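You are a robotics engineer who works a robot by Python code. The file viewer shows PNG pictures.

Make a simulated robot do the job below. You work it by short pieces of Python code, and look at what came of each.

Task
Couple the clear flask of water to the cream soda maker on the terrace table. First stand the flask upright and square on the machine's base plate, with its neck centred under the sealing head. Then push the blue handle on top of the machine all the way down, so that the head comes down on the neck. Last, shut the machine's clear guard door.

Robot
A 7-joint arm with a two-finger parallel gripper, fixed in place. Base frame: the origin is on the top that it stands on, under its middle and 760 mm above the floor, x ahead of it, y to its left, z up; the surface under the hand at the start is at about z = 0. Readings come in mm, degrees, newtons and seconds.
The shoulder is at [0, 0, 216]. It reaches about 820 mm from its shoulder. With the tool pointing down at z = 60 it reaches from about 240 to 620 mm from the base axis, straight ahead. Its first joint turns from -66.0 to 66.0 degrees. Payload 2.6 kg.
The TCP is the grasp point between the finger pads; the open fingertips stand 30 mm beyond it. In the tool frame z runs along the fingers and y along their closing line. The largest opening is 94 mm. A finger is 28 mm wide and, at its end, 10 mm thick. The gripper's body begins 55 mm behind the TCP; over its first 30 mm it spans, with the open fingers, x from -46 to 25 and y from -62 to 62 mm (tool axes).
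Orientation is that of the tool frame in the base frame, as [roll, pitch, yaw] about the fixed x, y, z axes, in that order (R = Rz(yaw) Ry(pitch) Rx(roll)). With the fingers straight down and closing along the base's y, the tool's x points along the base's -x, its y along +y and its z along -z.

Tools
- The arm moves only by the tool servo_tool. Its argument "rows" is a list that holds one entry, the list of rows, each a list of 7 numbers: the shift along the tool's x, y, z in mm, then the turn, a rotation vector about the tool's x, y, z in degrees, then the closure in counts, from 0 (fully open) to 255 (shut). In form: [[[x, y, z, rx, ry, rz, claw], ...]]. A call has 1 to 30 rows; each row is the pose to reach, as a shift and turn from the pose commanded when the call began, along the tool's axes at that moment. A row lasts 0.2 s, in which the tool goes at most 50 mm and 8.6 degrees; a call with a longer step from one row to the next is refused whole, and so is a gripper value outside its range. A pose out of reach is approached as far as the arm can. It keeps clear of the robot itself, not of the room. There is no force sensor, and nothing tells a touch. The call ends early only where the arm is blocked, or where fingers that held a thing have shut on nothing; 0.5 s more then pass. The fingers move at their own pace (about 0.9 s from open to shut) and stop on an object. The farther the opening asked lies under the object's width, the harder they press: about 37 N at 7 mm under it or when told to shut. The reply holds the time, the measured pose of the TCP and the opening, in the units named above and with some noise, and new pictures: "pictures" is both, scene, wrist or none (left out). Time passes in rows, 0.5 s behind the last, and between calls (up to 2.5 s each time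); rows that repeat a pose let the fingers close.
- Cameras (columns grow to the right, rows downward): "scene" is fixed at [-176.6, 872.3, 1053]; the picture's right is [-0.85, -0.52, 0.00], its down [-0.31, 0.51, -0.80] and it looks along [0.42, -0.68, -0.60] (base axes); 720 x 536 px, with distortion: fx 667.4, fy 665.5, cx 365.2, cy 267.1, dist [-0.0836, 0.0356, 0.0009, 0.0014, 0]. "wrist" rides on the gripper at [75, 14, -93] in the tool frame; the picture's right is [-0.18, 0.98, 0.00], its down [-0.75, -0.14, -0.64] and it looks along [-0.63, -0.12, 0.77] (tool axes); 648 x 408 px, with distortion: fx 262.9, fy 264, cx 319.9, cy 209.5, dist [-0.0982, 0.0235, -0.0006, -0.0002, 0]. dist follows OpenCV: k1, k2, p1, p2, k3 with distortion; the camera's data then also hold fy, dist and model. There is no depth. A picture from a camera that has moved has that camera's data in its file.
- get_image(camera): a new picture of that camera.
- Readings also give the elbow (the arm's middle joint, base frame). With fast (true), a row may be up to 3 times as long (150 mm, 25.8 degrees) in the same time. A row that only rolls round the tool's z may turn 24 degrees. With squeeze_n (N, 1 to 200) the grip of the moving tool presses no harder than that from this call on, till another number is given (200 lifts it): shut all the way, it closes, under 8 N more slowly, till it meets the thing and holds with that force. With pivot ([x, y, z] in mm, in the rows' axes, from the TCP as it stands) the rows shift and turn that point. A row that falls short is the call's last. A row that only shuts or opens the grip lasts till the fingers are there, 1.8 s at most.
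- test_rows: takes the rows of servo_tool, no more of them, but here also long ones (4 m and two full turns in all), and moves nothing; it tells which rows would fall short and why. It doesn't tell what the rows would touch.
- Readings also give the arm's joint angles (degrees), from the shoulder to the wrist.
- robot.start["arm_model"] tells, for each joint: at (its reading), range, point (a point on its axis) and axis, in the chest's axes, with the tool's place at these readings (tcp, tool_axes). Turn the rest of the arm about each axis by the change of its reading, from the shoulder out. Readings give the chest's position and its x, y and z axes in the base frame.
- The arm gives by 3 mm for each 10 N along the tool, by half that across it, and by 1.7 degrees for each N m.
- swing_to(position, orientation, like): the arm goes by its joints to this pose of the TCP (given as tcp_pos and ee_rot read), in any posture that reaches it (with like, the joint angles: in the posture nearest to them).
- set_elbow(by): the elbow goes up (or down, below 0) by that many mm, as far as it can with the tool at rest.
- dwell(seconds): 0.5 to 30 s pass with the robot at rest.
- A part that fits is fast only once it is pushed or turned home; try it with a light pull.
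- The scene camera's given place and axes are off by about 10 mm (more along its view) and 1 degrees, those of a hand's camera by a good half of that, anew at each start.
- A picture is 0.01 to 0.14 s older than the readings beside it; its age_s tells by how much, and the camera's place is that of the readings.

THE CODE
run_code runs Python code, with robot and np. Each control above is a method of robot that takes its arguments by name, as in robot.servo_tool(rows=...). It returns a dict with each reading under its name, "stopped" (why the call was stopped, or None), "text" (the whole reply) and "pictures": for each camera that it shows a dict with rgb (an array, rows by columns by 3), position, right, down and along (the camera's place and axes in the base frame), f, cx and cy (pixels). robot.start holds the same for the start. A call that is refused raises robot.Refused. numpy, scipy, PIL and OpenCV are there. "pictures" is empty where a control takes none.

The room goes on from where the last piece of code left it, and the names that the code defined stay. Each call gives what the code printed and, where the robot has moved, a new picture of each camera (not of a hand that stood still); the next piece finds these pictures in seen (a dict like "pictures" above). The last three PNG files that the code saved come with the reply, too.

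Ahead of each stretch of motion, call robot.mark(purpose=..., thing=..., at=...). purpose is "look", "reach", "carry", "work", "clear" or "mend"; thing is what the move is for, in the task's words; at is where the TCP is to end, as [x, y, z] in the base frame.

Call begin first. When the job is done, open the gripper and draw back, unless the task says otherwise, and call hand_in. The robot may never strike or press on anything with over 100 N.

Request:
begin()

```text
The code runs in /workdir/runs/start0.
time: 0.0
tcp_pos: [338.9, -62.6, 420.5]
ee_rot: [179.9, 0.0, -179.9]
finger_gap: 94.2
joint angles: [9.9, 4.0, -0.5, 72.8, -46.7, 129.7, -57.2]
elbow: [51.3, -7.2, 523.4]
chest position: [-0.2, 0.5, 216.3]
chest axes: [[1.0, 0.0, 0.0], [0.0, 1.0, 0.0], [0.0, 0.0, 1.0]]
at 0 s; pictures: scene, wrist
```

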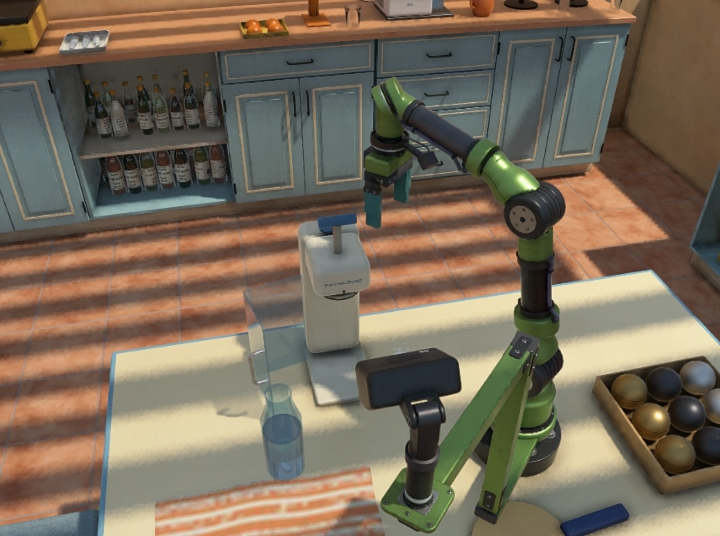

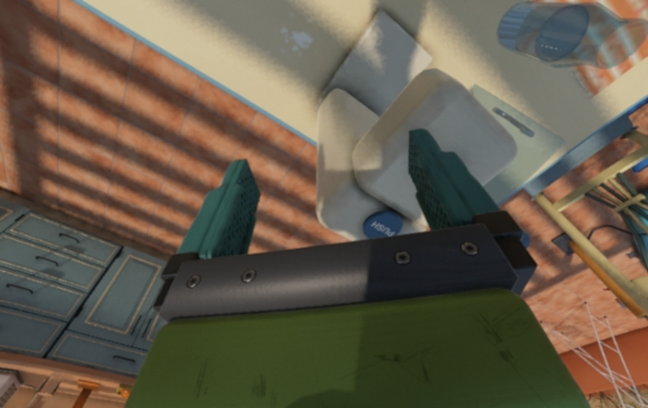

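```python
from PIL import Image
import cv2
s=robot.start
print({k:v for k,v in s.items() if k!='pictures'})
for n,p in s['pictures'].items():
    print(n,{k:v for k,v in p.items() if k!='rgb'})
def crop(p,box,sc,name):
    rgb=p['rgb'] if isinstance(p,dict) else p
    im=Image.fromarray(rgb).crop(box)
    im=im.resize((im.width*sc,im.height*sc),Image.BICUBIC)
    im.save(name)
crop(s['pictures']['scene'],(200,190,420,500),4,'a.png')
crop(s['pictures']['wrist'],(280,0,648,260),3,'b.png')
```

```text
{'stopped': None, 'text': 'time: 0.0\ntcp_pos: [338.9, -62.6, 420.5]\nee_rot: [179.9, 0.0, -179.9]\nfinger_gap: 94.2\njoint angles: [9.9, 4.0, -0.5, 72.8, -46.7, 129.7, -57.2]\nelbow: [51.3, -7.2, 523.4]\nchest position: [-0.2, 0.5, 216.3]\nchest axes: [[1.0, 0.0, 0.0], [0.0, 1.0, 0.0], [0.0, 0.0, 1.0]]', 'time': 0.0, 'tcp_pos': [338.9, -62.6, 420.5], 'ee_rot': [179.9, 0.0, -179.9], 'finger_gap': 94.2, 'joint angles': [9.9, 4.0, -0.5, 72.8, -46.7, 129.7, -57.2], 'elbow': [51.3, -7.2, 523.4], 'chest position': [-0.2, 0.5, 216.3], 'chest axes': [[1.0, 0.0, 0.0], [0.0, 1.0, 0.0], [0.0, 0.0, 1.0]], 'arm_model': {'at': [9.94, 4.01, -0.53, 72.77, -46.75, 129.68, -57.25], 'range': [[-64.0, 64.0], [-84.0, 118.0], [-147.0, 147.0], [2.0, 147.0], [-164.0, 164.0], [-164.0, 164.0], [-172.0, 172.0]], 'point': [[0.0, 0.0, -116.0], [0.0, 0.0, 0.0], [6.4, -1.1, 92.8], [48.6, -8.8, 307.3], [137.3, -25.1, 357.1], [339.1, -62.4, 405.3], [339.1, -62.4, 340.3]], 'axis': [[0.0, 0.0, -1.0], [0.1727, 0.985, 0.0], [0.0689, -0.0121, 0.9976], [0.1817, 0.9833, -0.0006], [0.9573, -0.1768, 0.2288], [0.7285, 0.4684, -0.4999], [0.0002, 0.0002, -1.0]], 'slides': [False, False, False, False, False, False, False], 'tcp': [339.2, -62.4, 205.3], 'tool_axes': [[-1.0, 0.0002, -0.0002], [0.0002, 1.0, 0.0002], [0.0002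, 0.0002, -1.0]]}}
scene {'position': array([-176.6,  872.3, 1053. ]), 'right': array([-0.8522, -0.5232,  0.    ]), 'down': array([-0.3127,  0.5094, -0.8017]), 'along': array([ 0.4194, -0.6833, -0.5977]), 'f': 667.4, 'cx': 365.2, 'cy': 267.1, 'fy': 665.5, 'dist': array([-0.0836,  0.0356,  0.0009,  0.0014,  0.    ]), 'model': 'radial', 'age_s': 0.051}
wrist {'position': array([264.4, -48.6, 514. ]), 'right': array([0.1847, 0.9828, 0.0012]), 'down': array([ 0.7529, -0.1423,  0.6424]), 'along': array([ 0.6316, -0.1177, -0.7663]), 'f': 262.9, 'cx': 319.9, 'cy': 209.5, 'fy': 264.0, 'dist': array([-0.0982,  0.0235, -0.0006, -0.0002,  0.    ]), 'model': 'radial', 'age_s': 0.054}
at 0 s; pictures: a.png, b.png
```

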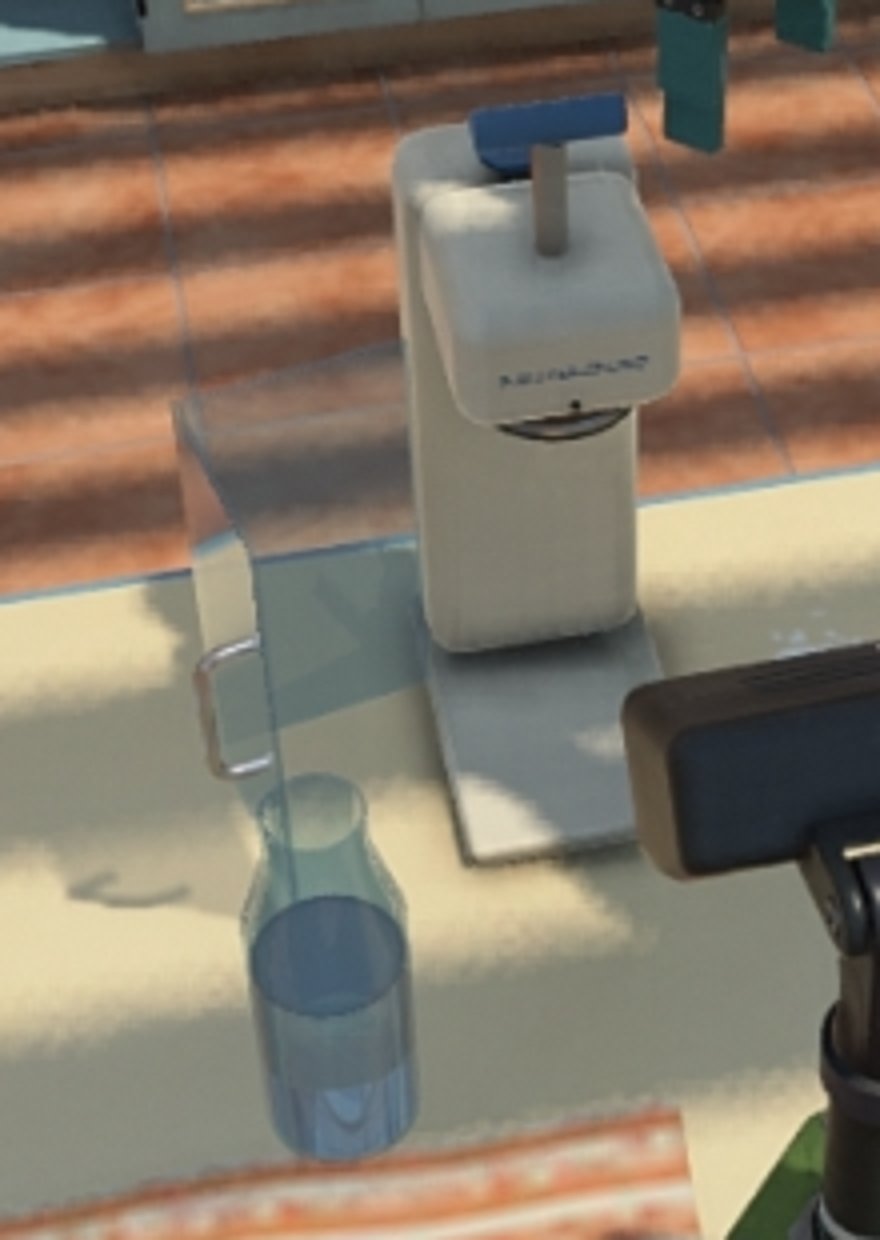

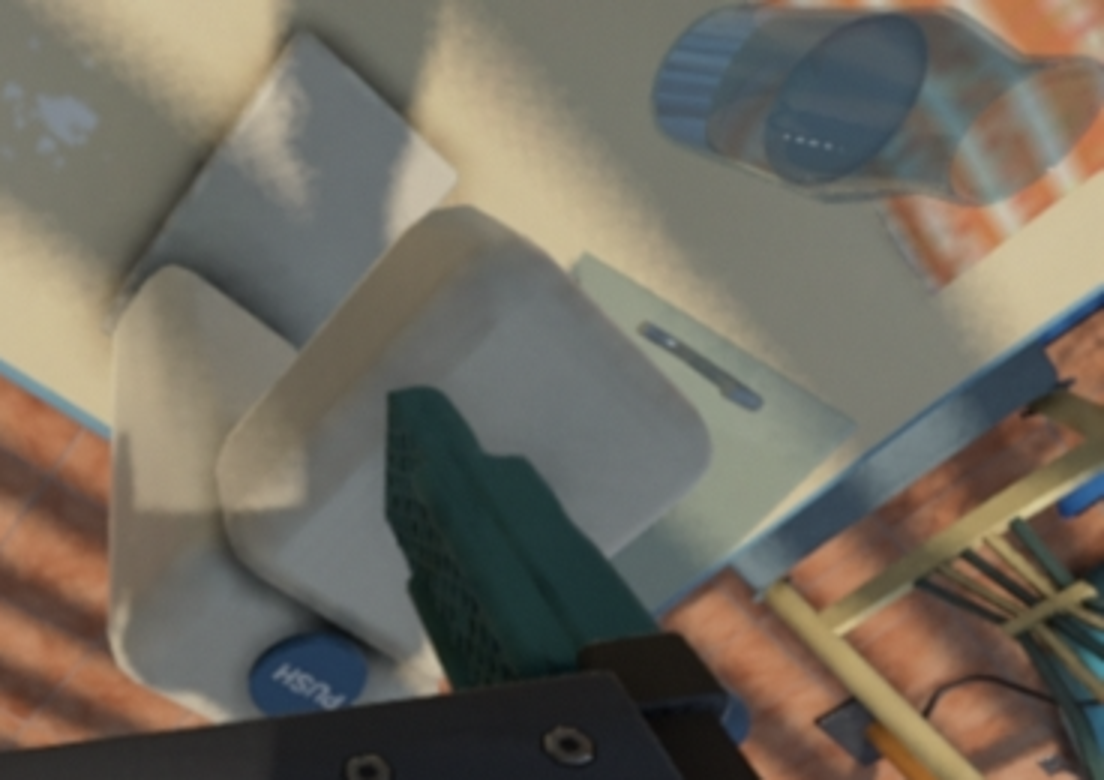

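```python
from scipy.spatial.transform import Rotation as Rot
np.set_printoptions(precision=1,suppress=True)
def K(p): return np.array([[p['f'],0,p['cx']],[0,p['fy'],p['cy']],[0,0,1.]])
def Rc(p): return np.array([p['right'],p['down'],p['along']],float)
def ray(p,uv):
    n=cv2.undistortPointsIter(np.array([[uv]],float),K(p),np.array(p['dist'],float),None,None,(3,100,1e-9))[0,0]
    d=Rc(p).T@np.array([n[0],n[1],1.]); return np.array(p['position'],float),d/np.linalg.norm(d)
def onz(p,uv,z=0):
    o,d=ray(p,uv); return o+d*(z-o[2])/d[2]
def proj(p,P):
    P=np.atleast_2d(np.array(P,float)); c=(P-np.array(p['position']))@Rc(p).T
    return cv2.projectPoints(c,np.zeros(3),np.zeros(3),K(p),np.array(p['dist'],float))[0][:,0]
def tri(*obs):
    A=np.zeros((3,3));b=np.zeros(3);rs=[]
    for p,uv in obs:
        o,d=ray(p,uv);M=np.eye(3)-np.outer(d,d);A+=M;b+=M@o;rs.append((o,M))
    X=np.linalg.solve(A,b)
    return X,[round(float(np.linalg.norm(M@(X-o))),1) for o,M in rs]
S0=s['pictures']['scene'];W0=s['pictures']['wrist']
a=lambda x,y:(200+(x+.5)/4-.5,190+(y+.5)/4-.5)
b=lambda x,y:(280+(x+.5)/3-.5,(y+.5)/3-.5)
print('plate front corner',tri((S0,a(468,858)),(W0,b(458,178))))
print('plate z0 scene',[onz(S0,a(*q),10) for q in [(468,858),(632,835),(425,660),(640,610)]])
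print('plate wrist',[onz(W0,b(*q),10) for q in [(458,178),(303,28),(125,285)]])
print('flask water',tri((S0,a(328,955)),(W0,b(848,98))))
print('flask top',tri((S0,a(313,812)),(W0,b(1035,130))))
print('flask bottom',onz(S0,a(343,1105)),onz(W0,b(712,78)))
print('button',tri((S0,a(510,155)),(W0,b(310,680))))
print('door handle top',tri((S0,a(205,665)),(W0,b(752,402))))
print('door handle bottom',tri((S0,a(220,770)),(W0,b(650,332))))
print('tips',proj(S0,[[338.9,-62.6+52,390.5],[338.9,-62.6-52,390.5]]), a(693,148),a(805,47))
print('table',[onz(S0,q) for q in [(113,352),(652,270),(100,530)]])
```

```text
plate front corner (array([387. , 133.4,   8.6]), [6.5, 6.5])
plate z0 scene [array([393.3, 134.8,  10. ]), array([330. ,  77.2,  10. ]), array([496.8,  27.7,  10. ]), array([416.4, -69.6,  10. ])]
plate wrist [array([380.3, 130.5,  10. ]), array([292.3,  44.8,  10. ]), array([408. , -72.2,  10. ])]
flask water (array([356.5, 282. , 103.6]), [5.7, 5.7])
flask top (array([358.1, 280.9, 196.6]), [4.2, 4.2])
flask bottom [360.7 286.5   0. ] [350.6 277.9   0. ]
button (array([455.6, -20.2, 329.5]), [4.8, 4.8])
door handle top (array([466.5, 222.6, 178. ]), [6.0, 6.0])
door handle bottom (array([466.4, 216.4,  97.8]), [11.9, 11.9])
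tips [[377.6 223.4]
 [405.1 198.5]] (372.875, 226.625) (400.875, 201.375)
table [array([883. , 246.2,   0. ]), array([ -94. , -719.8,    0. ]), array([554.7, 570.8,   0. ])]
at 0 s; pictures: none, as the robot has not moved
```

```python
def avg(cam,n=8):
    ps=[]
    for i in range(n):
        r=robot.get_image(camera=cam); ps.append(r['pictures'][cam])
    p=dict(ps[-1]); p['rgb']=np.mean([q['rgb'].astype(float) for q in ps],0).round().astype(np.uint8)
    for k in ['position','right','down','along']: p[k]=np.mean([np.array(q[k],float) for q in ps],0)
    return p
r=robot.get_image(camera='scene'); print(r['text'], r.keys())
S0=avg('scene',6);W0=avg('wrist',6)
print({k:v for k,v in W0.items() if k!='rgb'})
r=robot.get_image(camera='wrist'); print(r['text'])
crop(S0,(340,300,600,536),4,'a.png')
crop(S0,(285,200,385,320),9,'b.png')
crop(S0,(225,275,345,490),6,'c.png')
```

```text
taken dict_keys(['stopped', 'text', 'taken', 'pictures'])
{'position': array([264.4, -48.6, 514. ]), 'right': array([0.2, 1. , 0. ]), 'down': array([ 0.8, -0.1,  0.6]), 'along': array([ 0.6, -0.1, -0.8]), 'f': 262.9, 'cx': 319.9, 'cy': 209.5, 'fy': 264.0, 'dist': array([-0.1,  0. , -0. , -0. ,  0. ]), 'model': 'radial', 'age_s': 0.054}
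taken
at 0 s; pictures: a.png, b.png, c.png
```

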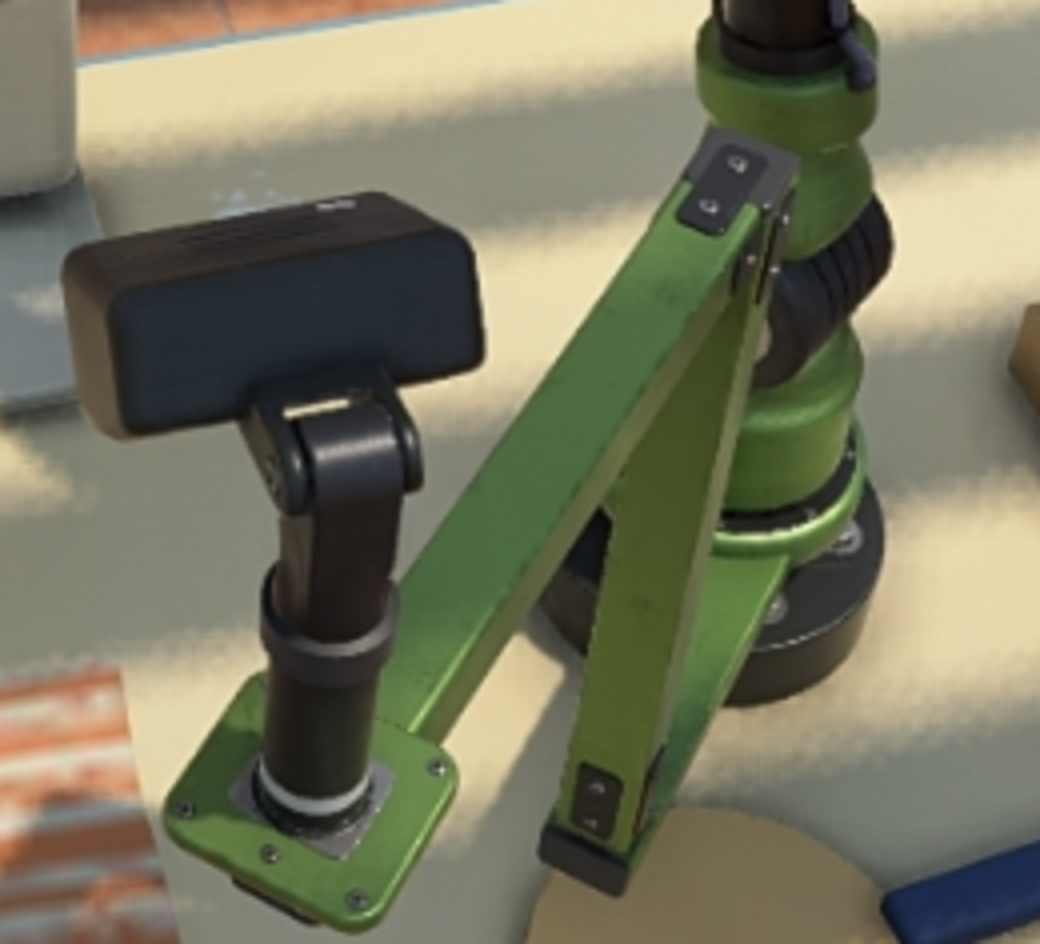

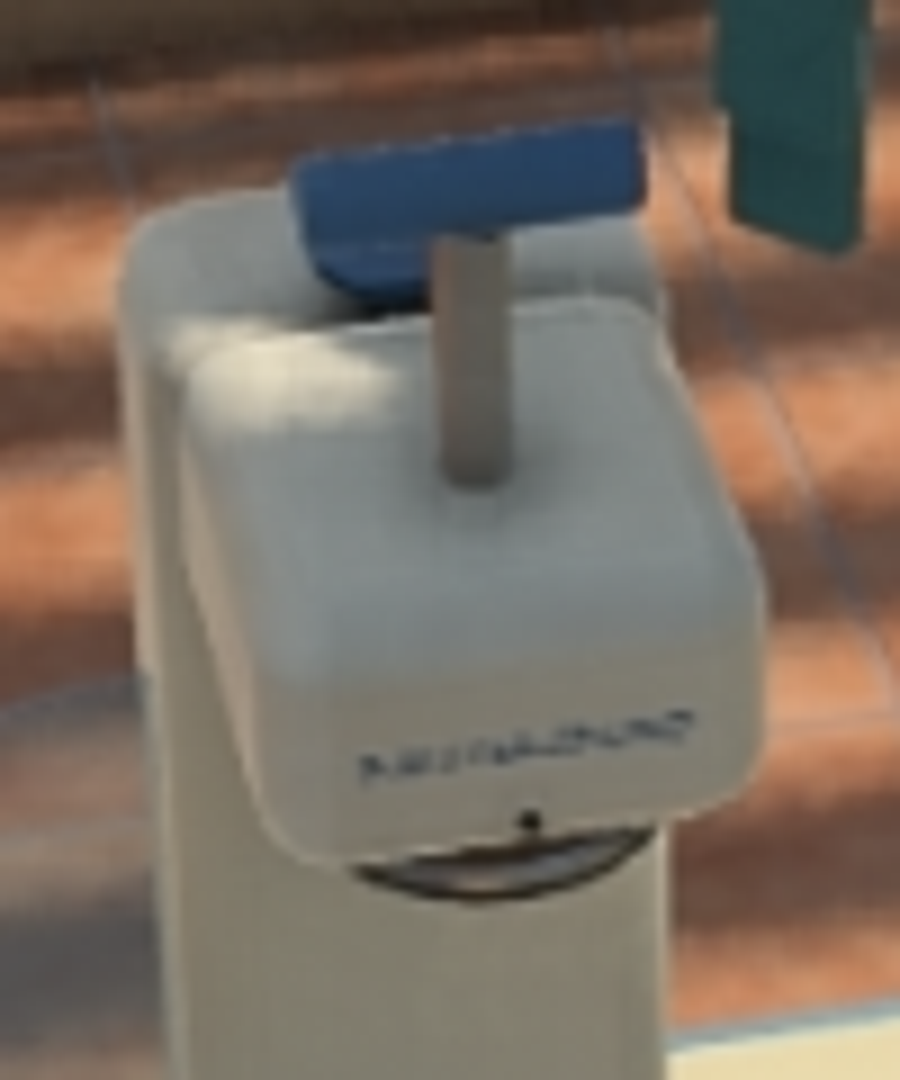

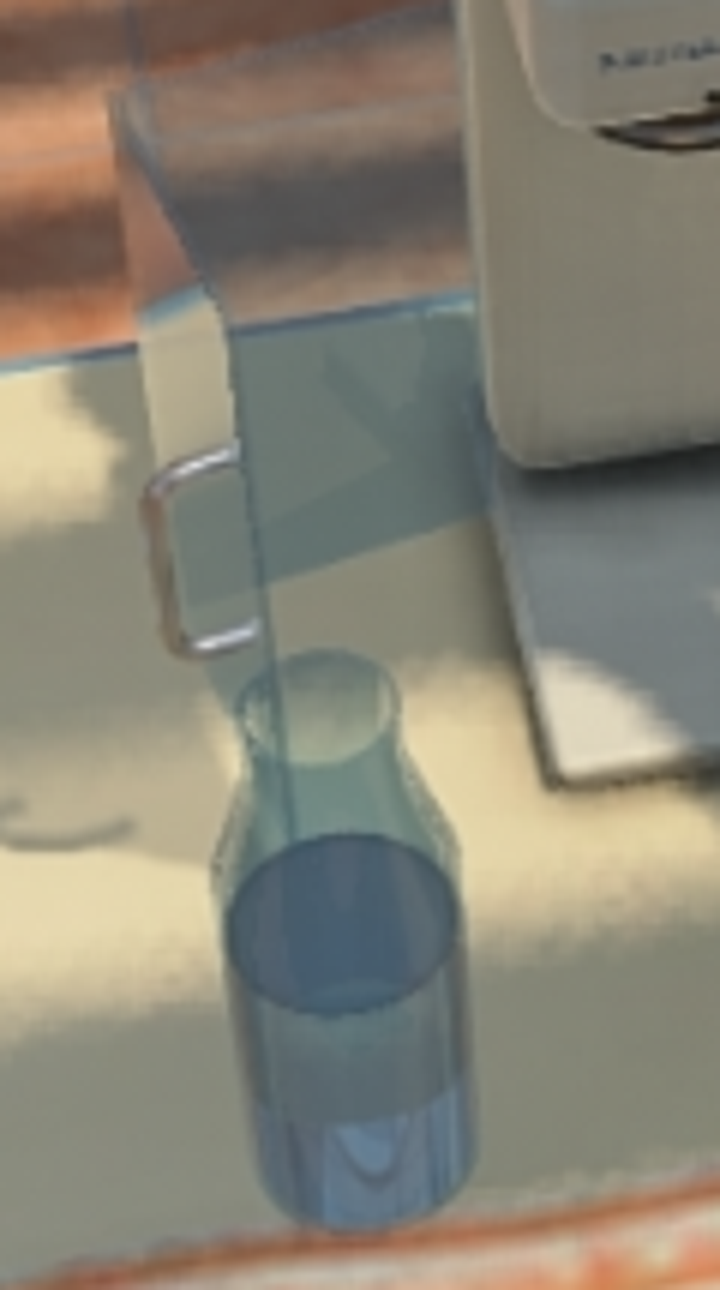

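```python
def cr(x0,y0,sc): return lambda x,y:(x0+(x+.5)/sc-.5,y0+(y+.5)/sc-.5)
a=cr(340,300,4)
for z in [40,55,70]:
    ft=onz(S0,a(615,815),z); print('foot',ft)
    o,d=ray(S0,a(745,160))
    t=np.dot(ft[:2]-o[:2],d[:2])/np.dot(d[:2],d[:2]); top=o+t*d; print(' top',top)
    pl=onz(S0,a(312,790),top[2]); print(' plate',pl)
    o,d=ray(S0,a(280,310))
    t=np.dot(pl[:2]-o[:2],d[:2])/np.dot(d[:2],d[:2]); print(' cam',o+t*d)
def draw(p,box,sc,lines,name,pts=None):
    im=Image.fromarray(p['rgb']).crop(box); im=np.array(im.resize((im.width*sc,im.height*sc),Image.BICUBIC))
    for L in lines:
        L=np.array(L,float)
        if len(L)<12: L=np.concatenate([np.linspace(L[i],L[i+1],12) for i in range(len(L)-1)])
        c=(L-np.array(p['position']))@Rc(p).T
        ok=(c[:,2]>5)&(np.hypot(c[:,0],c[:,1])<2.0*c[:,2])
        if ok.sum()<2: continue
        uv=(proj(p,L[ok])-box[:2]+.5)*sc-.5
        cv2.polylines(im,[(uv*16).round().astype(np.int32)],False,(255,0,0),1,cv2.LINE_AA,4)
    if pts is not None:
        for uv in (proj(p,pts)-box[:2]+.5)*sc-.5: cv2.circle(im,tuple(int(v) for v in uv.round()),3,(255,255,0),-1)
    Image.fromarray(im).save(name)
def circ(c,r,n=48):
    t=np.linspace(0,2*np.pi,n); return np.array(c,float)+r*np.c_[np.cos(t),np.sin(t),0*t]
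def finger_lines(P,R,gap):
    L=[]
    for sg in (1,-1):
        y0=sg*gap/2;y1=sg*(gap/2+10)
        L.append([P+R@np.array(v) for v in [(-14,y0,30),(14,y0,30),(14,y1,30),(-14,y1,30),(-14,y0,30)]])
        for x in(-14,14): L.append([P+R@np.array(v) for v in [(x,y0,30),(x,y0,-30)]])
    return L
P0=np.array(s['tcp_pos']);R0=Rot.from_euler('xyz',s['ee_rot'],degrees=True).as_matrix()
draw(S0,(350,120,450,240),8,finger_lines(P0,R0,94.2),'a.png')
draw(S0,(460,170,590,490),4,[circ((0,0,0),80),[(0,0,0),(0,0,216),s['elbow']]],'b.png',pts=[(0,0,216),s['elbow']])
draw(W0,(140,100,560,340),3,finger_lines(P0,R0,94.2),'c.png')
```

```text
foot [-14.5 183.8  40. ]
 top [-13.1 184.1 427.4]
 plate [ -3.4 482.2 427.4]
 cam [ 11.2 489.4 611.6]
foot [-16.9 194.   55. ]
 top [-15.6 194.3 436.7]
 plate [ -5.9 488.  436.7]
 cam [  8.4 495.  618.2]
foot [-19.3 204.2  70. ]
 top [-18.  204.5 446. ]
 plate [ -8.5 493.8 446. ]
 cam [  5.6 500.7 624.7]
at 0 s; pictures: a.png, b.png, c.png
```

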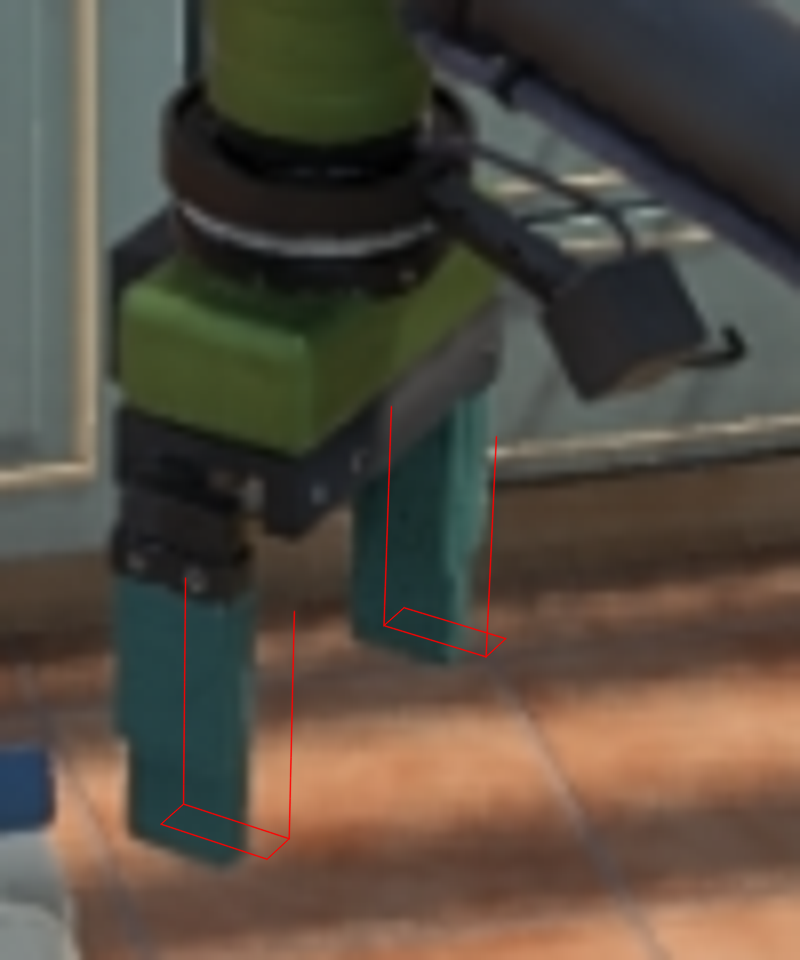

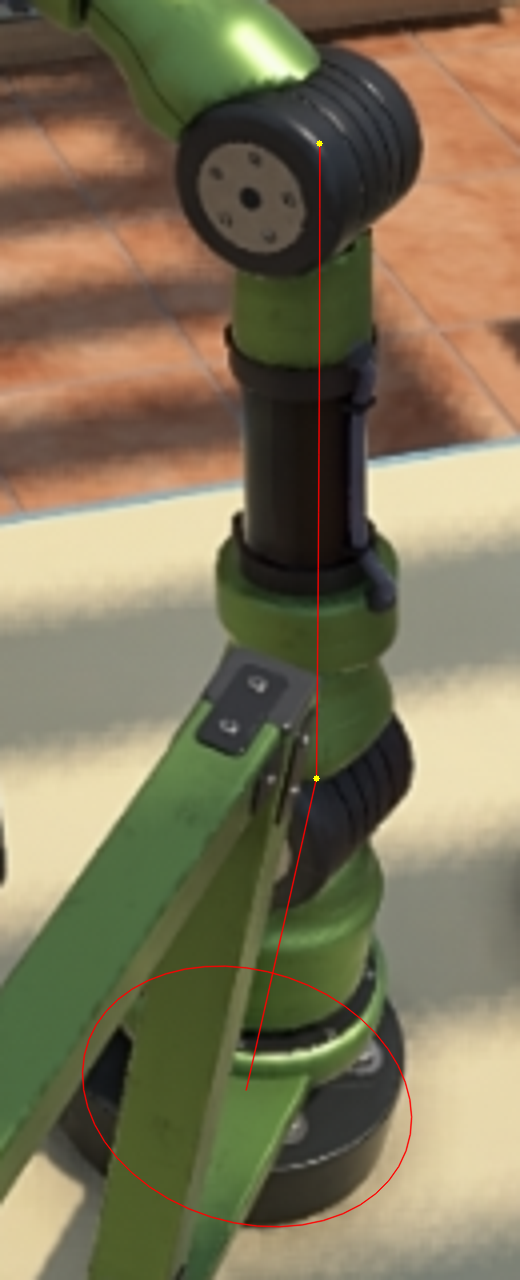

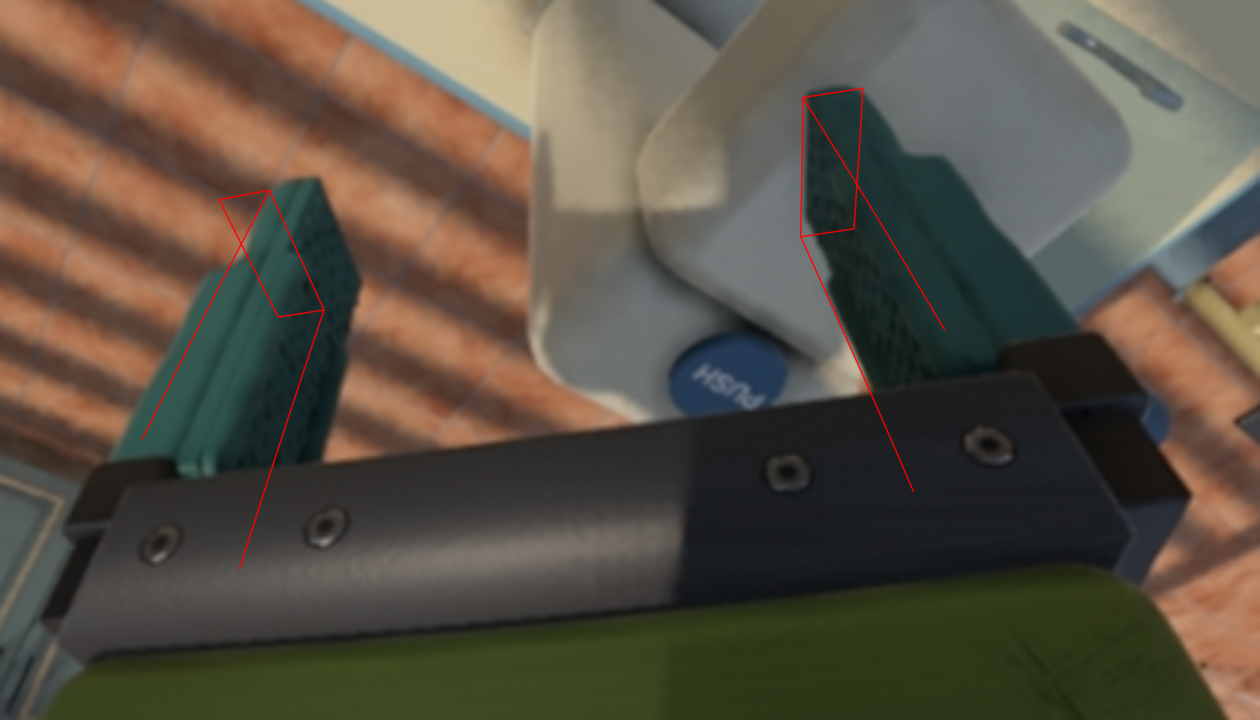

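```python
from scipy.optimize import least_squares
from scipy.interpolate import CubicSpline, PchipInterpolator
am=s['arm_model']
def fk(q):
    R=np.eye(3);t=np.zeros(3);pts=[]
    for i in range(7):
        p=np.array(am['point'][i]);ax=np.array(am['axis'][i]);ax=ax/np.linalg.norm(ax)
        pts.append(R@p+t+[0,0,216])
        Ri=Rot.from_rotvec(ax*np.radians(q[i]-am['at'][i])).as_matrix()
        t=R@(p-Ri@p)+t;R=R@Ri
    return R@np.array(am['tcp'])+t+[0,0,216],R@np.array(am['tool_axes']).T,np.array(pts)
RD=np.diag([-1.,1,-1])
def ori(psi,tilt,roll=0):
    # heading psi, fingers 'tilt' degrees under the horizon, camera below/behind
    return Rot.from_euler('z',psi,degrees=True).as_matrix()@Rot.from_euler('y',-(90-tilt),degrees=True).as_matrix()@RD@Rot.from_euler('z',roll,degrees=True).as_matrix()
cmd={'P':np.array([339.2,-62.4,421.1]),'R':RD.copy(),'c':0}
def torows(poses):
    return [[*map(float,cmd['R'].T@(P-cmd['P'])),*map(float,Rot.from_matrix(cmd['R'].T@R).as_rotvec(degrees=True)),int(round(c))] for P,R,c in poses]
def path(way,v=35,w=6.5,ease=True,n=None):
    # way: rows of x,y,z,psi,tilt,roll,claw
    way=np.array(way,float)
    d=[max(np.linalg.norm(way[i+1,:3]-way[i,:3])/v,np.degrees(Rot.from_matrix(ori(*way[i,3:6]).T@ori(*way[i+1,3:6])).magnitude())/w,1e-3) for i in range(len(way)-1)]
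    T=np.r_[0,np.cumsum(d)];f=PchipInterpolator(T,way)
    if n is None: n=int(np.ceil(T[-1]))+2
    wt=np.ones(n)
    if n>=5: wt[[0,-1]]=.35;wt[[1,-2]]=.75
    u=np.cumsum(wt)/wt.sum()*T[-1]
    return [(x[:3],ori(*x[3:6]),x[6]) for x in f(u)]
log=[]
def go(poses,**kw):
    r=robot.servo_tool(rows=[torows(poses)],**kw)
    cmd['P'],cmd['R'],cmd['c']=np.array(poses[-1][0]),poses[-1][1],poses[-1][2]
    Rm=Rot.from_euler('xyz',r['ee_rot'],degrees=True).as_matrix()
    print(r['text']);print('stopped',r['stopped'],'err',np.array(r['tcp_pos'])-cmd['P'],Rot.from_matrix(Rm@cmd['R'].T).as_rotvec(degrees=True))
    log.append(r);return r
def test(poses):
    r=robot.test_rows(rows=[torows(poses)]);print(len(poses),r['text']);return r
way=[(339.2,-62.4,421.1,0,90,0,0),(275,50,425,0,76,0,0),(270,180,390,0,58,0,0),(310,270,260,10,25,0,0),(335,279,180,10,12,0,0),(347,281,105,10,12,0,0)]
ps=path(way);r=test(ps);print({k:v for k,v in r.items() if k!='text'})
```

```text
20 every row is in reach
{'stopped': None, 'every row is in reach': '', 'pictures': {}}
at 0 s; pictures: scene, wrist
```

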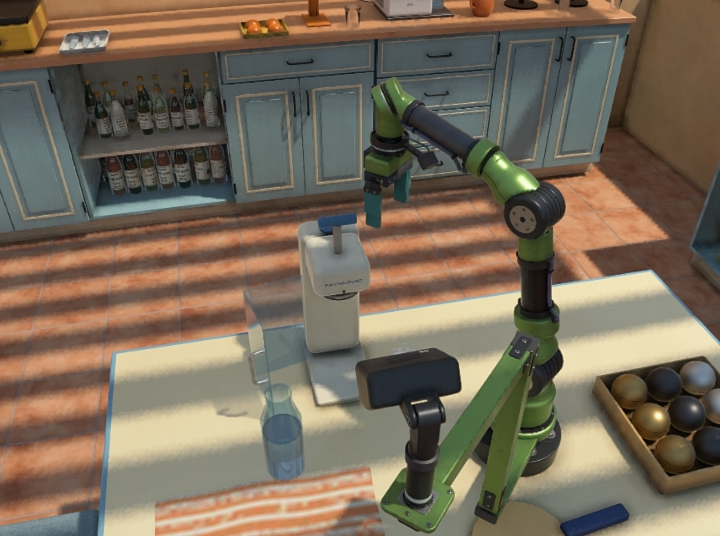

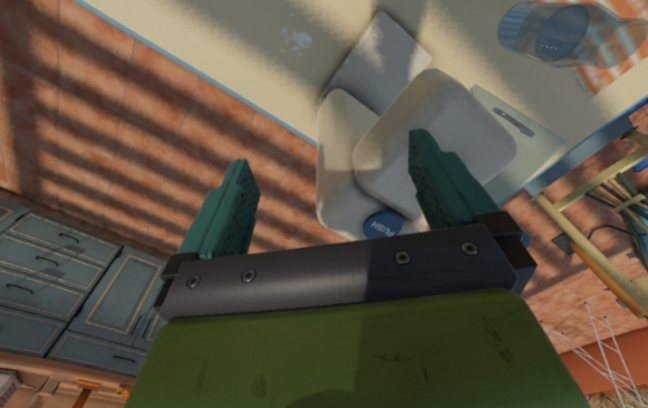

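```python
def corr(p,x):
    q=dict(p);R=Rot.from_rotvec(x[3:6],degrees=True).as_matrix()@Rc(p)
    q['position']=np.array(p['position'])+Rc(p).T@np.array(x[:3]);q['right'],q['down'],q['along']=R;return q
Sq=corr(S0,[0,0,0,0,-0.38,0]);print(proj(Sq,P0)-proj(S0,P0))
bb=cr(285,200,9);cc=cr(225,275,6)
def onvert(p,uv,xy):
    o,d=ray(p,uv);t=np.dot(np.array(xy)-o[:2],d[:2])/np.dot(d[:2],d[:2]);return o+t*d
for nm,q in [('rod foot',(475,468)),('bar',(470,185)),('bar L',(298,205)),('bar R',(642,165))]: print(nm,onvert(Sq,bb(*q),(380,45)))
print('plate',[onz(Sq,cc(*q),10) for q in [(556,778),(720,755),(490,500)]])
for z in (10,20,30):
  print('door',z,[onz(Sq,cc(*q),z) for q in [(488,515),(190,608),(297,860)]])
print(onvert(Sq,cc(112,95),(565,110)),onvert(Sq,cc(222,305),(450,205)))
lo=np.array(am['range'])[:,0];hi=np.array(am['range'])[:,1]
def ik(P,R,q0):
    def f(q):
        p,r,_=fk(q);return np.r_[p-P,4*Rot.from_matrix(r@R.T).as_rotvec(degrees=True),0.02*(q-q0)]
    o=least_squares(f,np.clip(q0,lo+.01,hi-.01),bounds=(lo,hi));return o.x,np.abs(o.fun[:6]).max()
def sim(ps,q,every=2):
    for i,(P,R,c) in enumerate(ps):
        q,e=ik(P,R,np.array(q,float));pts=fk(q)[2]
        if i%every==0 or i==len(ps)-1: print(i,P,q.round(),round(e,1),'el',pts[3].round(),'wr',pts[5].round())
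    return q
q=sim(ps,am['at'])
way2=[(347,281,105,10,12,0,0),(347,275,125,8,12,0,0),(345,130,125,-22,12,0,0),(376,48,125,-32,12,0,0)]
q=sim(path(way2),q)
way3=[(376,48,115,-32,12,0,0),(315,100,120,-38,12,0,0),(280,120,220,-38,25,0,0),(290,110,420,-38,65,0,0),(380,45,450,-45,90,0,0)]
q=sim(path(way3),q)
```

```text
[[-4.4  0. ]]
rod foot [381.1  45.7 345.9]
bar [380.7  45.5 414.3]
bar L [408.2  65.4 411.4]
bar R [352.1  27.5 418.8]
plate [array([384.4, 129.5,  10. ]), array([342.2,  91.2,  10. ]), array([481.8,  30.5,  10. ])]
door 10 [array([477.9,  37.3,  10. ]), array([541.6, 132.2,  10. ]), array([437.7, 205.3,  10. ])]
door 20 [array([471.6,  45.3,  20. ]), array([534.7, 139.3,  20. ]), array([431.9, 211.7,  20. ])]
door 30 [array([465.3,  53.3,  30. ]), array([527.8, 146.4,  30. ]), array([426. , 218.1,  30. ])]
[565.9 110.9 221.5] [445.2 200.5 252.5]
0 [330.8 -52.7 422.1] [  9.   1.   0.  76. -45. 127. -54.] 0.0 el [ 35.  -6. 525.] wr [327. -53. 622.]
2 [293.6  -2.8 424.6] [  6. -10.   5.  87. -39. 118. -41.] 0.0 el [-27.   5. 526.] wr [268.  -3. 623.]
4 [274.5  57.4 424.8] [  4. -18.  12.  94. -33. 107. -26.] 0.0 el [-69.  11. 519.] wr [223.  57. 618.]
6 [271.1 127.2 411.4] [  2. -21.  23.  99. -28.  93.  -6.] 0.0 el [-87.  14. 514.] wr [191. 127. 595.]
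8 [270.1 184.8 387.2] [  3. -23.  35. 106. -27.  77.  13.] 0.0 el [-100.   21.  510.] wr [161. 185. 555.]
10 [279.6 226.4 348.9] [  6. -25.  47. 116. -27.  54.  31.] 0.0 el [-111.   33.  505.] wr [139. 218. 491.]
12 [297.7 258.2 296.7] [ 23. -31.  65. 127. -26.  25.  52.] 0.0 el [-127.   81.  488.] wr [131. 233. 405.]
14 [316.7 273.4 239.9] [ 43. -51.  83. 135. -11.  -4.  69.] 0.0 el [-156.  184.  412.] wr [132. 241. 310.]
16 [336.1 279.2 174.6] [ 53. -74.  96. 136.   8. -20.  81.] 0.0 el [-157.  256.  296.] wr [143. 245. 216.]
18 [345.8 280.9 116.8] [ 57. -84. 105. 133.  18. -23.  85.] 0.0 el [-146.  274.  241.] wr [153. 247. 158.]
19 [347. 281. 105.] [ 58. -84. 107. 133.  24. -24.  80.] 0.0 el [-141.  276.  240.] wr [154. 247. 146.]
0 [347.  278.1 119. ] [ 58. -82. 106. 133.  22. -23.  79.] 0.0 el [-142.  274.  253.] wr [154. 248. 161.]
2 [346.6 244.  125. ] [ 56. -83. 104. 135.  22. -13.  77.] 0.0 el [-148.  272.  248.] wr [151. 243. 166.]
4 [345.4 178.  125. ] [ 58. -84. 103. 137.  51.  -2.  45.] 0.2 el [-142.  276.  242.] wr [155. 224. 167.]
6 [347.1 112.9 125. ] [ 64. -79. 106. 140. 103.  -8.  -4.] 0.0 el [-110.  286.  269.] wr [169. 194. 167.]
8 [370.3  58.9 125. ] [ 64. -84. 103. 144. 164.  -2. -66.] 32.6 el [-111.  290.  242.] wr [168. 170. 173.]
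9 [376.  48. 125.] [ 64. -84. 103. 145. 164.  -2. -66.] 41.1 el [-111.  290.  242.] wr [166. 166. 174.]
0 [365.1  57.8 115.1] [ 64. -84. 105. 144. 164.  -5. -62.] 31.7 el [-111.  290.  241.] wr [167. 173. 164.]
2 [320.1  96.5 118.9] [ 63. -77. 108. 137. 164. -24. -52.] 0.0 el [-114.  282.  280.] wr [166. 217. 160.]
4 [290.1 114.6 162.7] [ 54. -62. 100. 139. 164. -35. -56.] 0.0 el [-140.  239.  357.] wr [139. 232. 221.]
6 [280.1 119.9 235.9] [ 41. -42.  81. 134. 164. -50. -67.] 0.0 el [-137.  155.  449.] wr [140. 229. 328.]
8 [281.5 118.4 309.3] [ 13. -21.  53. 123. 164. -75. -65.] 0.0 el [-89.  43. 511.] wr [159. 214. 436.]
10 [284.9 115.  378.6] [-64. -16. -14. 111. 164. -98. -57.] 19.8 el [-20. -56. 522.] wr [179. 183. 520.]
12 [290.2 109.8 420.7] [-64. -19. -18. 108. 164. -95. -65.] 65.5 el [-27. -74. 517.] wr [186. 151. 549.]
14 [320.8  87.2 440.7] [-64. -21. -25. 106. 164. -90. -71.] 102.5 el [-27. -82. 515.] wr [211. 113. 560.]
16 [369.6  52.4 449.7] [-64. -20. -34. 103. 164. -85. -76.] 131.3 el [-24. -84. 515.] wr [242.  72. 562.]
17 [380.  45. 450.] [-64. -20. -35. 103. 164. -84. -77.] 136.8 el [-23. -84. 515.] wr [247.  64. 561.]
at 0 s; pictures: none, as the robot has not moved
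```

```python
def ik(P,R,q0,w3=0.1):
    def f(q):
        p,r,_=fk(q);return np.r_[p-P,4*Rot.from_matrix(r@R.T).as_rotvec(degrees=True),0.005*(q-q0),w3*0.3*q[2]]
    o=least_squares(f,np.clip(q0,lo+.01,hi-.01),bounds=(lo,hi));return o.x,np.abs(o.fun[:6]).max()
q=sim(ps,am['at']);q=sim(path(way2),q);q=sim(path(way3),q)
allp=[(np.array(x[:3],float),ori(*x[3:6]),0) for x in way[1:]+way2[1:]+way3[1:]]
r=test(allp)
```

```text
0 [330.8 -52.7 422.1] [  9.   1.   0.  76. -45. 127. -54.] 0.0 el [ 35.  -6. 525.] wr [327. -53. 622.]
2 [293.6  -2.8 424.6] [  1. -10.   0.  87. -40. 118. -40.] 0.0 el [-27.   0. 526.] wr [268.  -3. 623.]
4 [274.5  57.4 424.8] [-14. -17.   0.  94. -38. 108. -20.] 0.0 el [-64. -15. 520.] wr [223.  57. 618.]
6 [271.1 127.2 411.4] [-33. -18.   1.  99. -41.  95.   5.] 0.0 el [-61. -39. 519.] wr [191. 127. 595.]
8 [270.1 184.8 387.2] [-48. -17.   0. 106. -50.  83.  29.] 0.0 el [-43. -48. 520.] wr [161. 185. 555.]
10 [279.6 226.4 348.9] [-57. -15.   0. 116. -61.  67.  53.] 0.0 el [-28. -43. 523.] wr [139. 218. 491.]
12 [297.7 258.2 296.7] [-61.  -9.   0. 127. -84.  52.  85.] 0.0 el [ -9. -16. 527.] wr [131. 233. 405.]
14 [316.7 273.4 239.9] [ -61.    4.   -0.  135. -121.   57.  121.] 0.0 el [ 23.  42. 524.] wr [132. 241. 310.]
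16 [336.1 279.2 174.6] [ -60.   22.   -0.  136. -146.   76.  140.] 0.0 el [ 72. 123. 493.] wr [143. 245. 216.]
18 [345.8 280.9 116.8] [ -58.   35.   -0.  133. -153.   83.  147.] 0.0 el [105. 169. 456.] wr [153. 247. 158.]
19 [347. 281. 105.] [ -58.   37.   -0.  133. -154.   85.  148.] 0.0 el [111. 177. 447.] wr [154. 247. 147.]
0 [347.  278.1 119. ] [ -58.   34.    0.  133. -152.   83.  146.] 0.0 el [104. 167. 457.] wr [154. 248. 161.]
2 [346.6 244.  125. ] [ -58.   33.    0.  135. -143.   85.  144.] 0.0 el [100. 162. 462.] wr [151. 243. 167.]
4 [345.4 178.  125. ] [ -55.   32.   -0.  137. -134.   88.  143.] 0.0 el [106. 153. 465.] wr [155. 224. 167.]
6 [347.1 112.9 125. ] [ -49.   31.   -0.  140. -131.   90.  145.] 0.0 el [119. 137. 469.] wr [169. 194. 167.]
8 [370.3  58.9 125. ] [ -38.   31.   -0.  140. -135.   89.  145.] 0.0 el [143. 113. 468.] wr [203. 160. 167.]
9 [376.  48. 125.] [ -36.   31.   -0.  140. -136.   89.  145.] 0.0 el [148. 107. 468.] wr [210. 152. 167.]
0 [365.1  57.8 115.1] [ -39.   33.    0.  139. -133.   91.  146.] 0.0 el [149. 122. 460.] wr [201. 165. 157.]
2 [320.1  96.5 118.9] [ -52.   33.    0.  137. -116.   94.  142.] 0.0 el [117. 152. 461.] wr [166. 217. 160.]
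4 [290.1 114.6 162.7] [ -59.   20.    0.  139. -104.   92.  131.] 0.0 el [ 67. 111. 499.] wr [139. 232. 221.]
6 [280.1 119.9 235.9] [-59.   0.  -0. 134. -92.  90. 107.] 0.0 el [ 15.  24. 526.] wr [140. 229. 328.]
8 [281.5 118.4 309.3] [-53. -11.  -0. 123. -80.  92.  81.] 0.0 el [-19. -25. 526.] wr [159. 214. 436.]
10 [284.9 115.  378.6] [-45. -13.  -0. 106. -69. 101.  55.] 0.0 el [-30. -31. 524.] wr [189. 190. 537.]
12 [290.2 109.8 420.7] [-36. -10.  -0.  91. -60. 112.  35.] 0.0 el [-20. -15. 526.] wr [225. 161. 603.]
14 [320.8  87.2 440.7] [-22.  -2.  -0.  76. -54. 123.  17.] 0.0 el [ 17.   7. 527.] wr [288. 115. 636.]
16 [369.6  52.4 449.7] [ -9.  11.  -0.  58. -56. 141.  -2.] 0.0 el [ 88.  14. 514.] wr [364.  58. 650.]
17 [380.  45. 450.] [ -7.  15.  -0.  54. -59. 146.  -7.] 0.0 el [104.  12. 509.] wr [380.  45. 650.]
12 every row is in reach
at 0 s; pictures: scene, wrist
```

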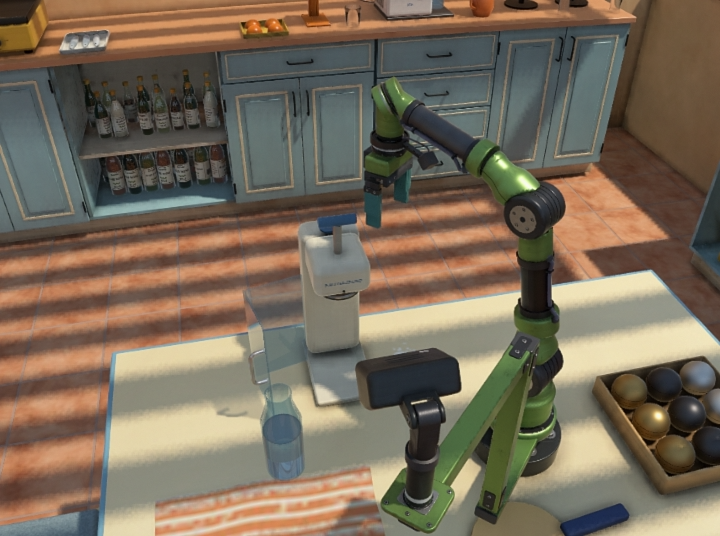

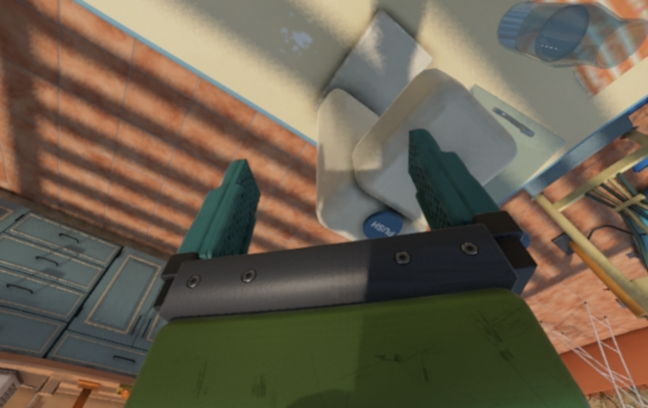

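```python
robot.mark(purpose='reach',thing='clear flask of water',at=[347,281,105])
ps=path([(339.2,-62.4,421.1,0,90,0,0),(296,-45,424,0,86,0,0),(268,50,418,-2,77,0,0),(268,175,380,-3,64,0,0)])
r=go(ps)
S1=avg('scene',4);W1=avg('wrist',4);T1=(cmd['P'].copy(),cmd['R'].copy())
crop(W1,(0,0,648,300),2,'a.png')
```

```text
time: 2.5
tcp_pos: [267.9, 175.2, 380.3]
ee_rot: [-179.9, 26.1, 177.0]
finger_gap: 94.2
joint angles: [2.2, -19.8, 33.8, 103.4, -28.7, 85.0, 11.0]
elbow: [-85.3, 17.8, 516.2]
joints allow a turn about the tool's z of: [160.0, -190.0]
chest position: [-0.2, 0.5, 216.3]
chest axes: [[1.0, 0.0, 0.0], [0.0, 1.0, 0.0], [0.0, 0.0, 1.0]]
stopped None err [-0.1  0.2  0.3] [-0.1 -0.1 -0. ]
at 3 s; pictures: scene, wrist, a.png
```

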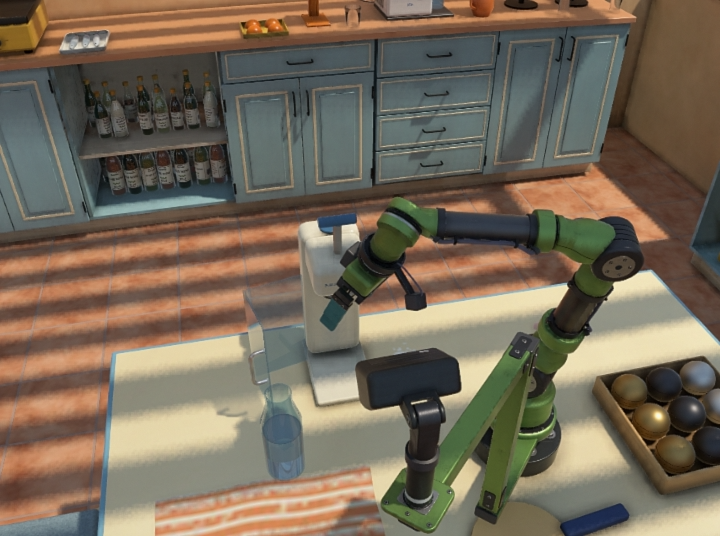

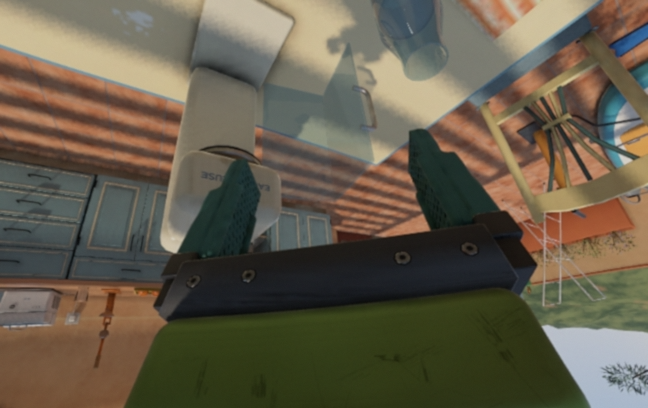

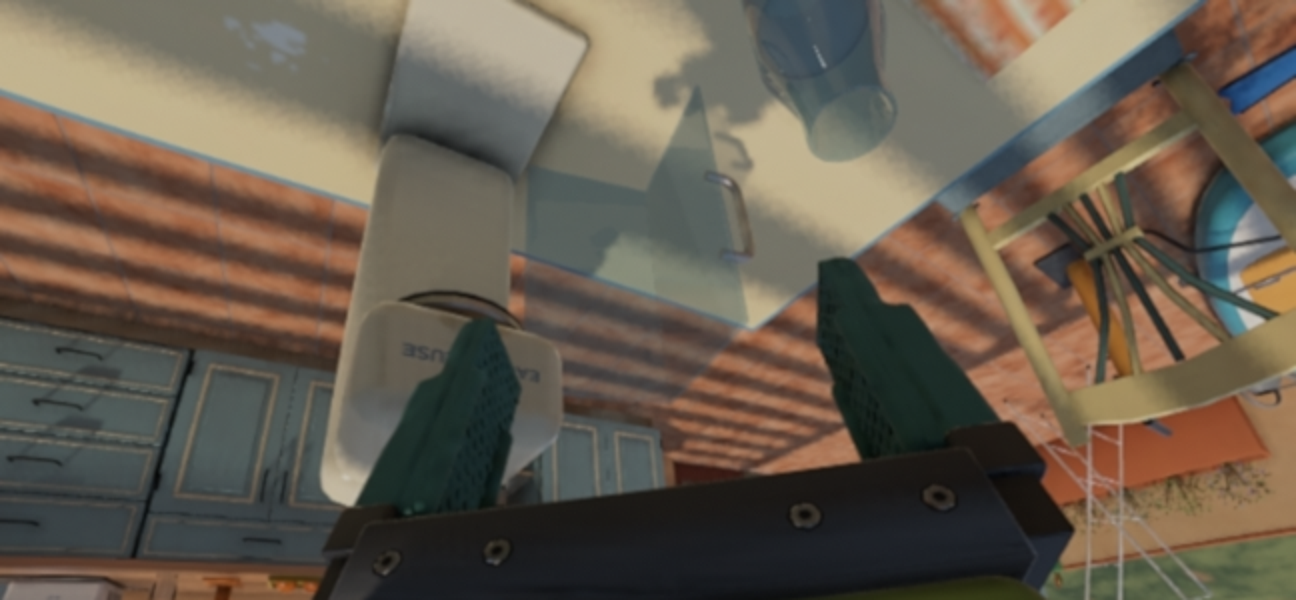

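```python
q1=np.array(r['joint angles'])
P2=np.array([295,265,255.]);R2=ori(3,22)
q2,e=ik(P2,R2,np.array([-58,0,0,132,-105,55,105.]));print(q2,e,fk(q2)[2][[3,5]])
for u in np.linspace(0,1,11):
    p,R,pts=fk(q1+(q2-q1)*u);print(round(u,1),p,R[:,2].round(2)*100,'cam',p+R@[75,14,-93],'el',pts[3])
print(Rot.from_matrix(R2).as_euler('xyz',degrees=True))
P,R=T1
draw(S1,(300,190,450,350),6,finger_lines(P,R,94.2),'a.png',pts=[P+R@[75,14,-93]])
```

```text
[ -64.     1.5    2.8  132.6 -109.1   66.1  111.1] 0.0005164000097579446 [[ 14.4  32.6 525.2]
 [109.8 255.3 329.8]]
0.0 [267.8 175.2 380.6] [ 44.  -2. -90.] cam [160.4 194.9 431. ] el [-82.6  18.6 515.5]
0.1 [276.3 162.9 365. ] [ 46. -11. -88.] cam [169.4 194.1 410.5] el [-72.2   8.6 518.6]
0.2 [285.3 154.9 350.6] [ 50. -18. -85.] cam [178.5 195.2 388.8] el [-60.7   1.3 521.3]
0.3 [294.3 151.7 337.4] [ 55. -24. -80.] cam [187.2 198.  366.4] el [-48.6  -3.4 523.4]
0.4 [302.9 153.6 325.4] [ 60. -28. -75.] cam [194.8 202.9 343.8] el [-36.4  -5.3 525.1]
0.5 [310.2 160.8 314.2] [ 67. -30. -68.] cam [200.7 209.9 321.7] el [-24.5  -4.5 526.2]
0.6 [315.4 173.4 303.5] [ 74. -29. -61.] cam [204.2 219.2 300.2] el [-13.5  -1.2 527. ]
0.7 [317.5 191.1 292.8] [ 80. -24. -54.] cam [204.7 230.7 279.4] el [ -3.7   4.5 527.2]
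0.8 [315.3 213.  281.5] [ 86. -17. -48.] cam [201.3 244.  259.3] el [  4.4  12.2 527. ]
0.9 [308.1 238.1 269.1] [ 90.  -7. -42.] cam [193.3 258.5 239.6] el [ 10.6  21.7 526.3]
1.0 [295. 265. 255.] [ 93.   5. -37.] cam [180.1 273.  220.3] el [ 14.4  32.6 525.2]
[ 180.   68. -177.]
at 3 s; pictures: a.png
```

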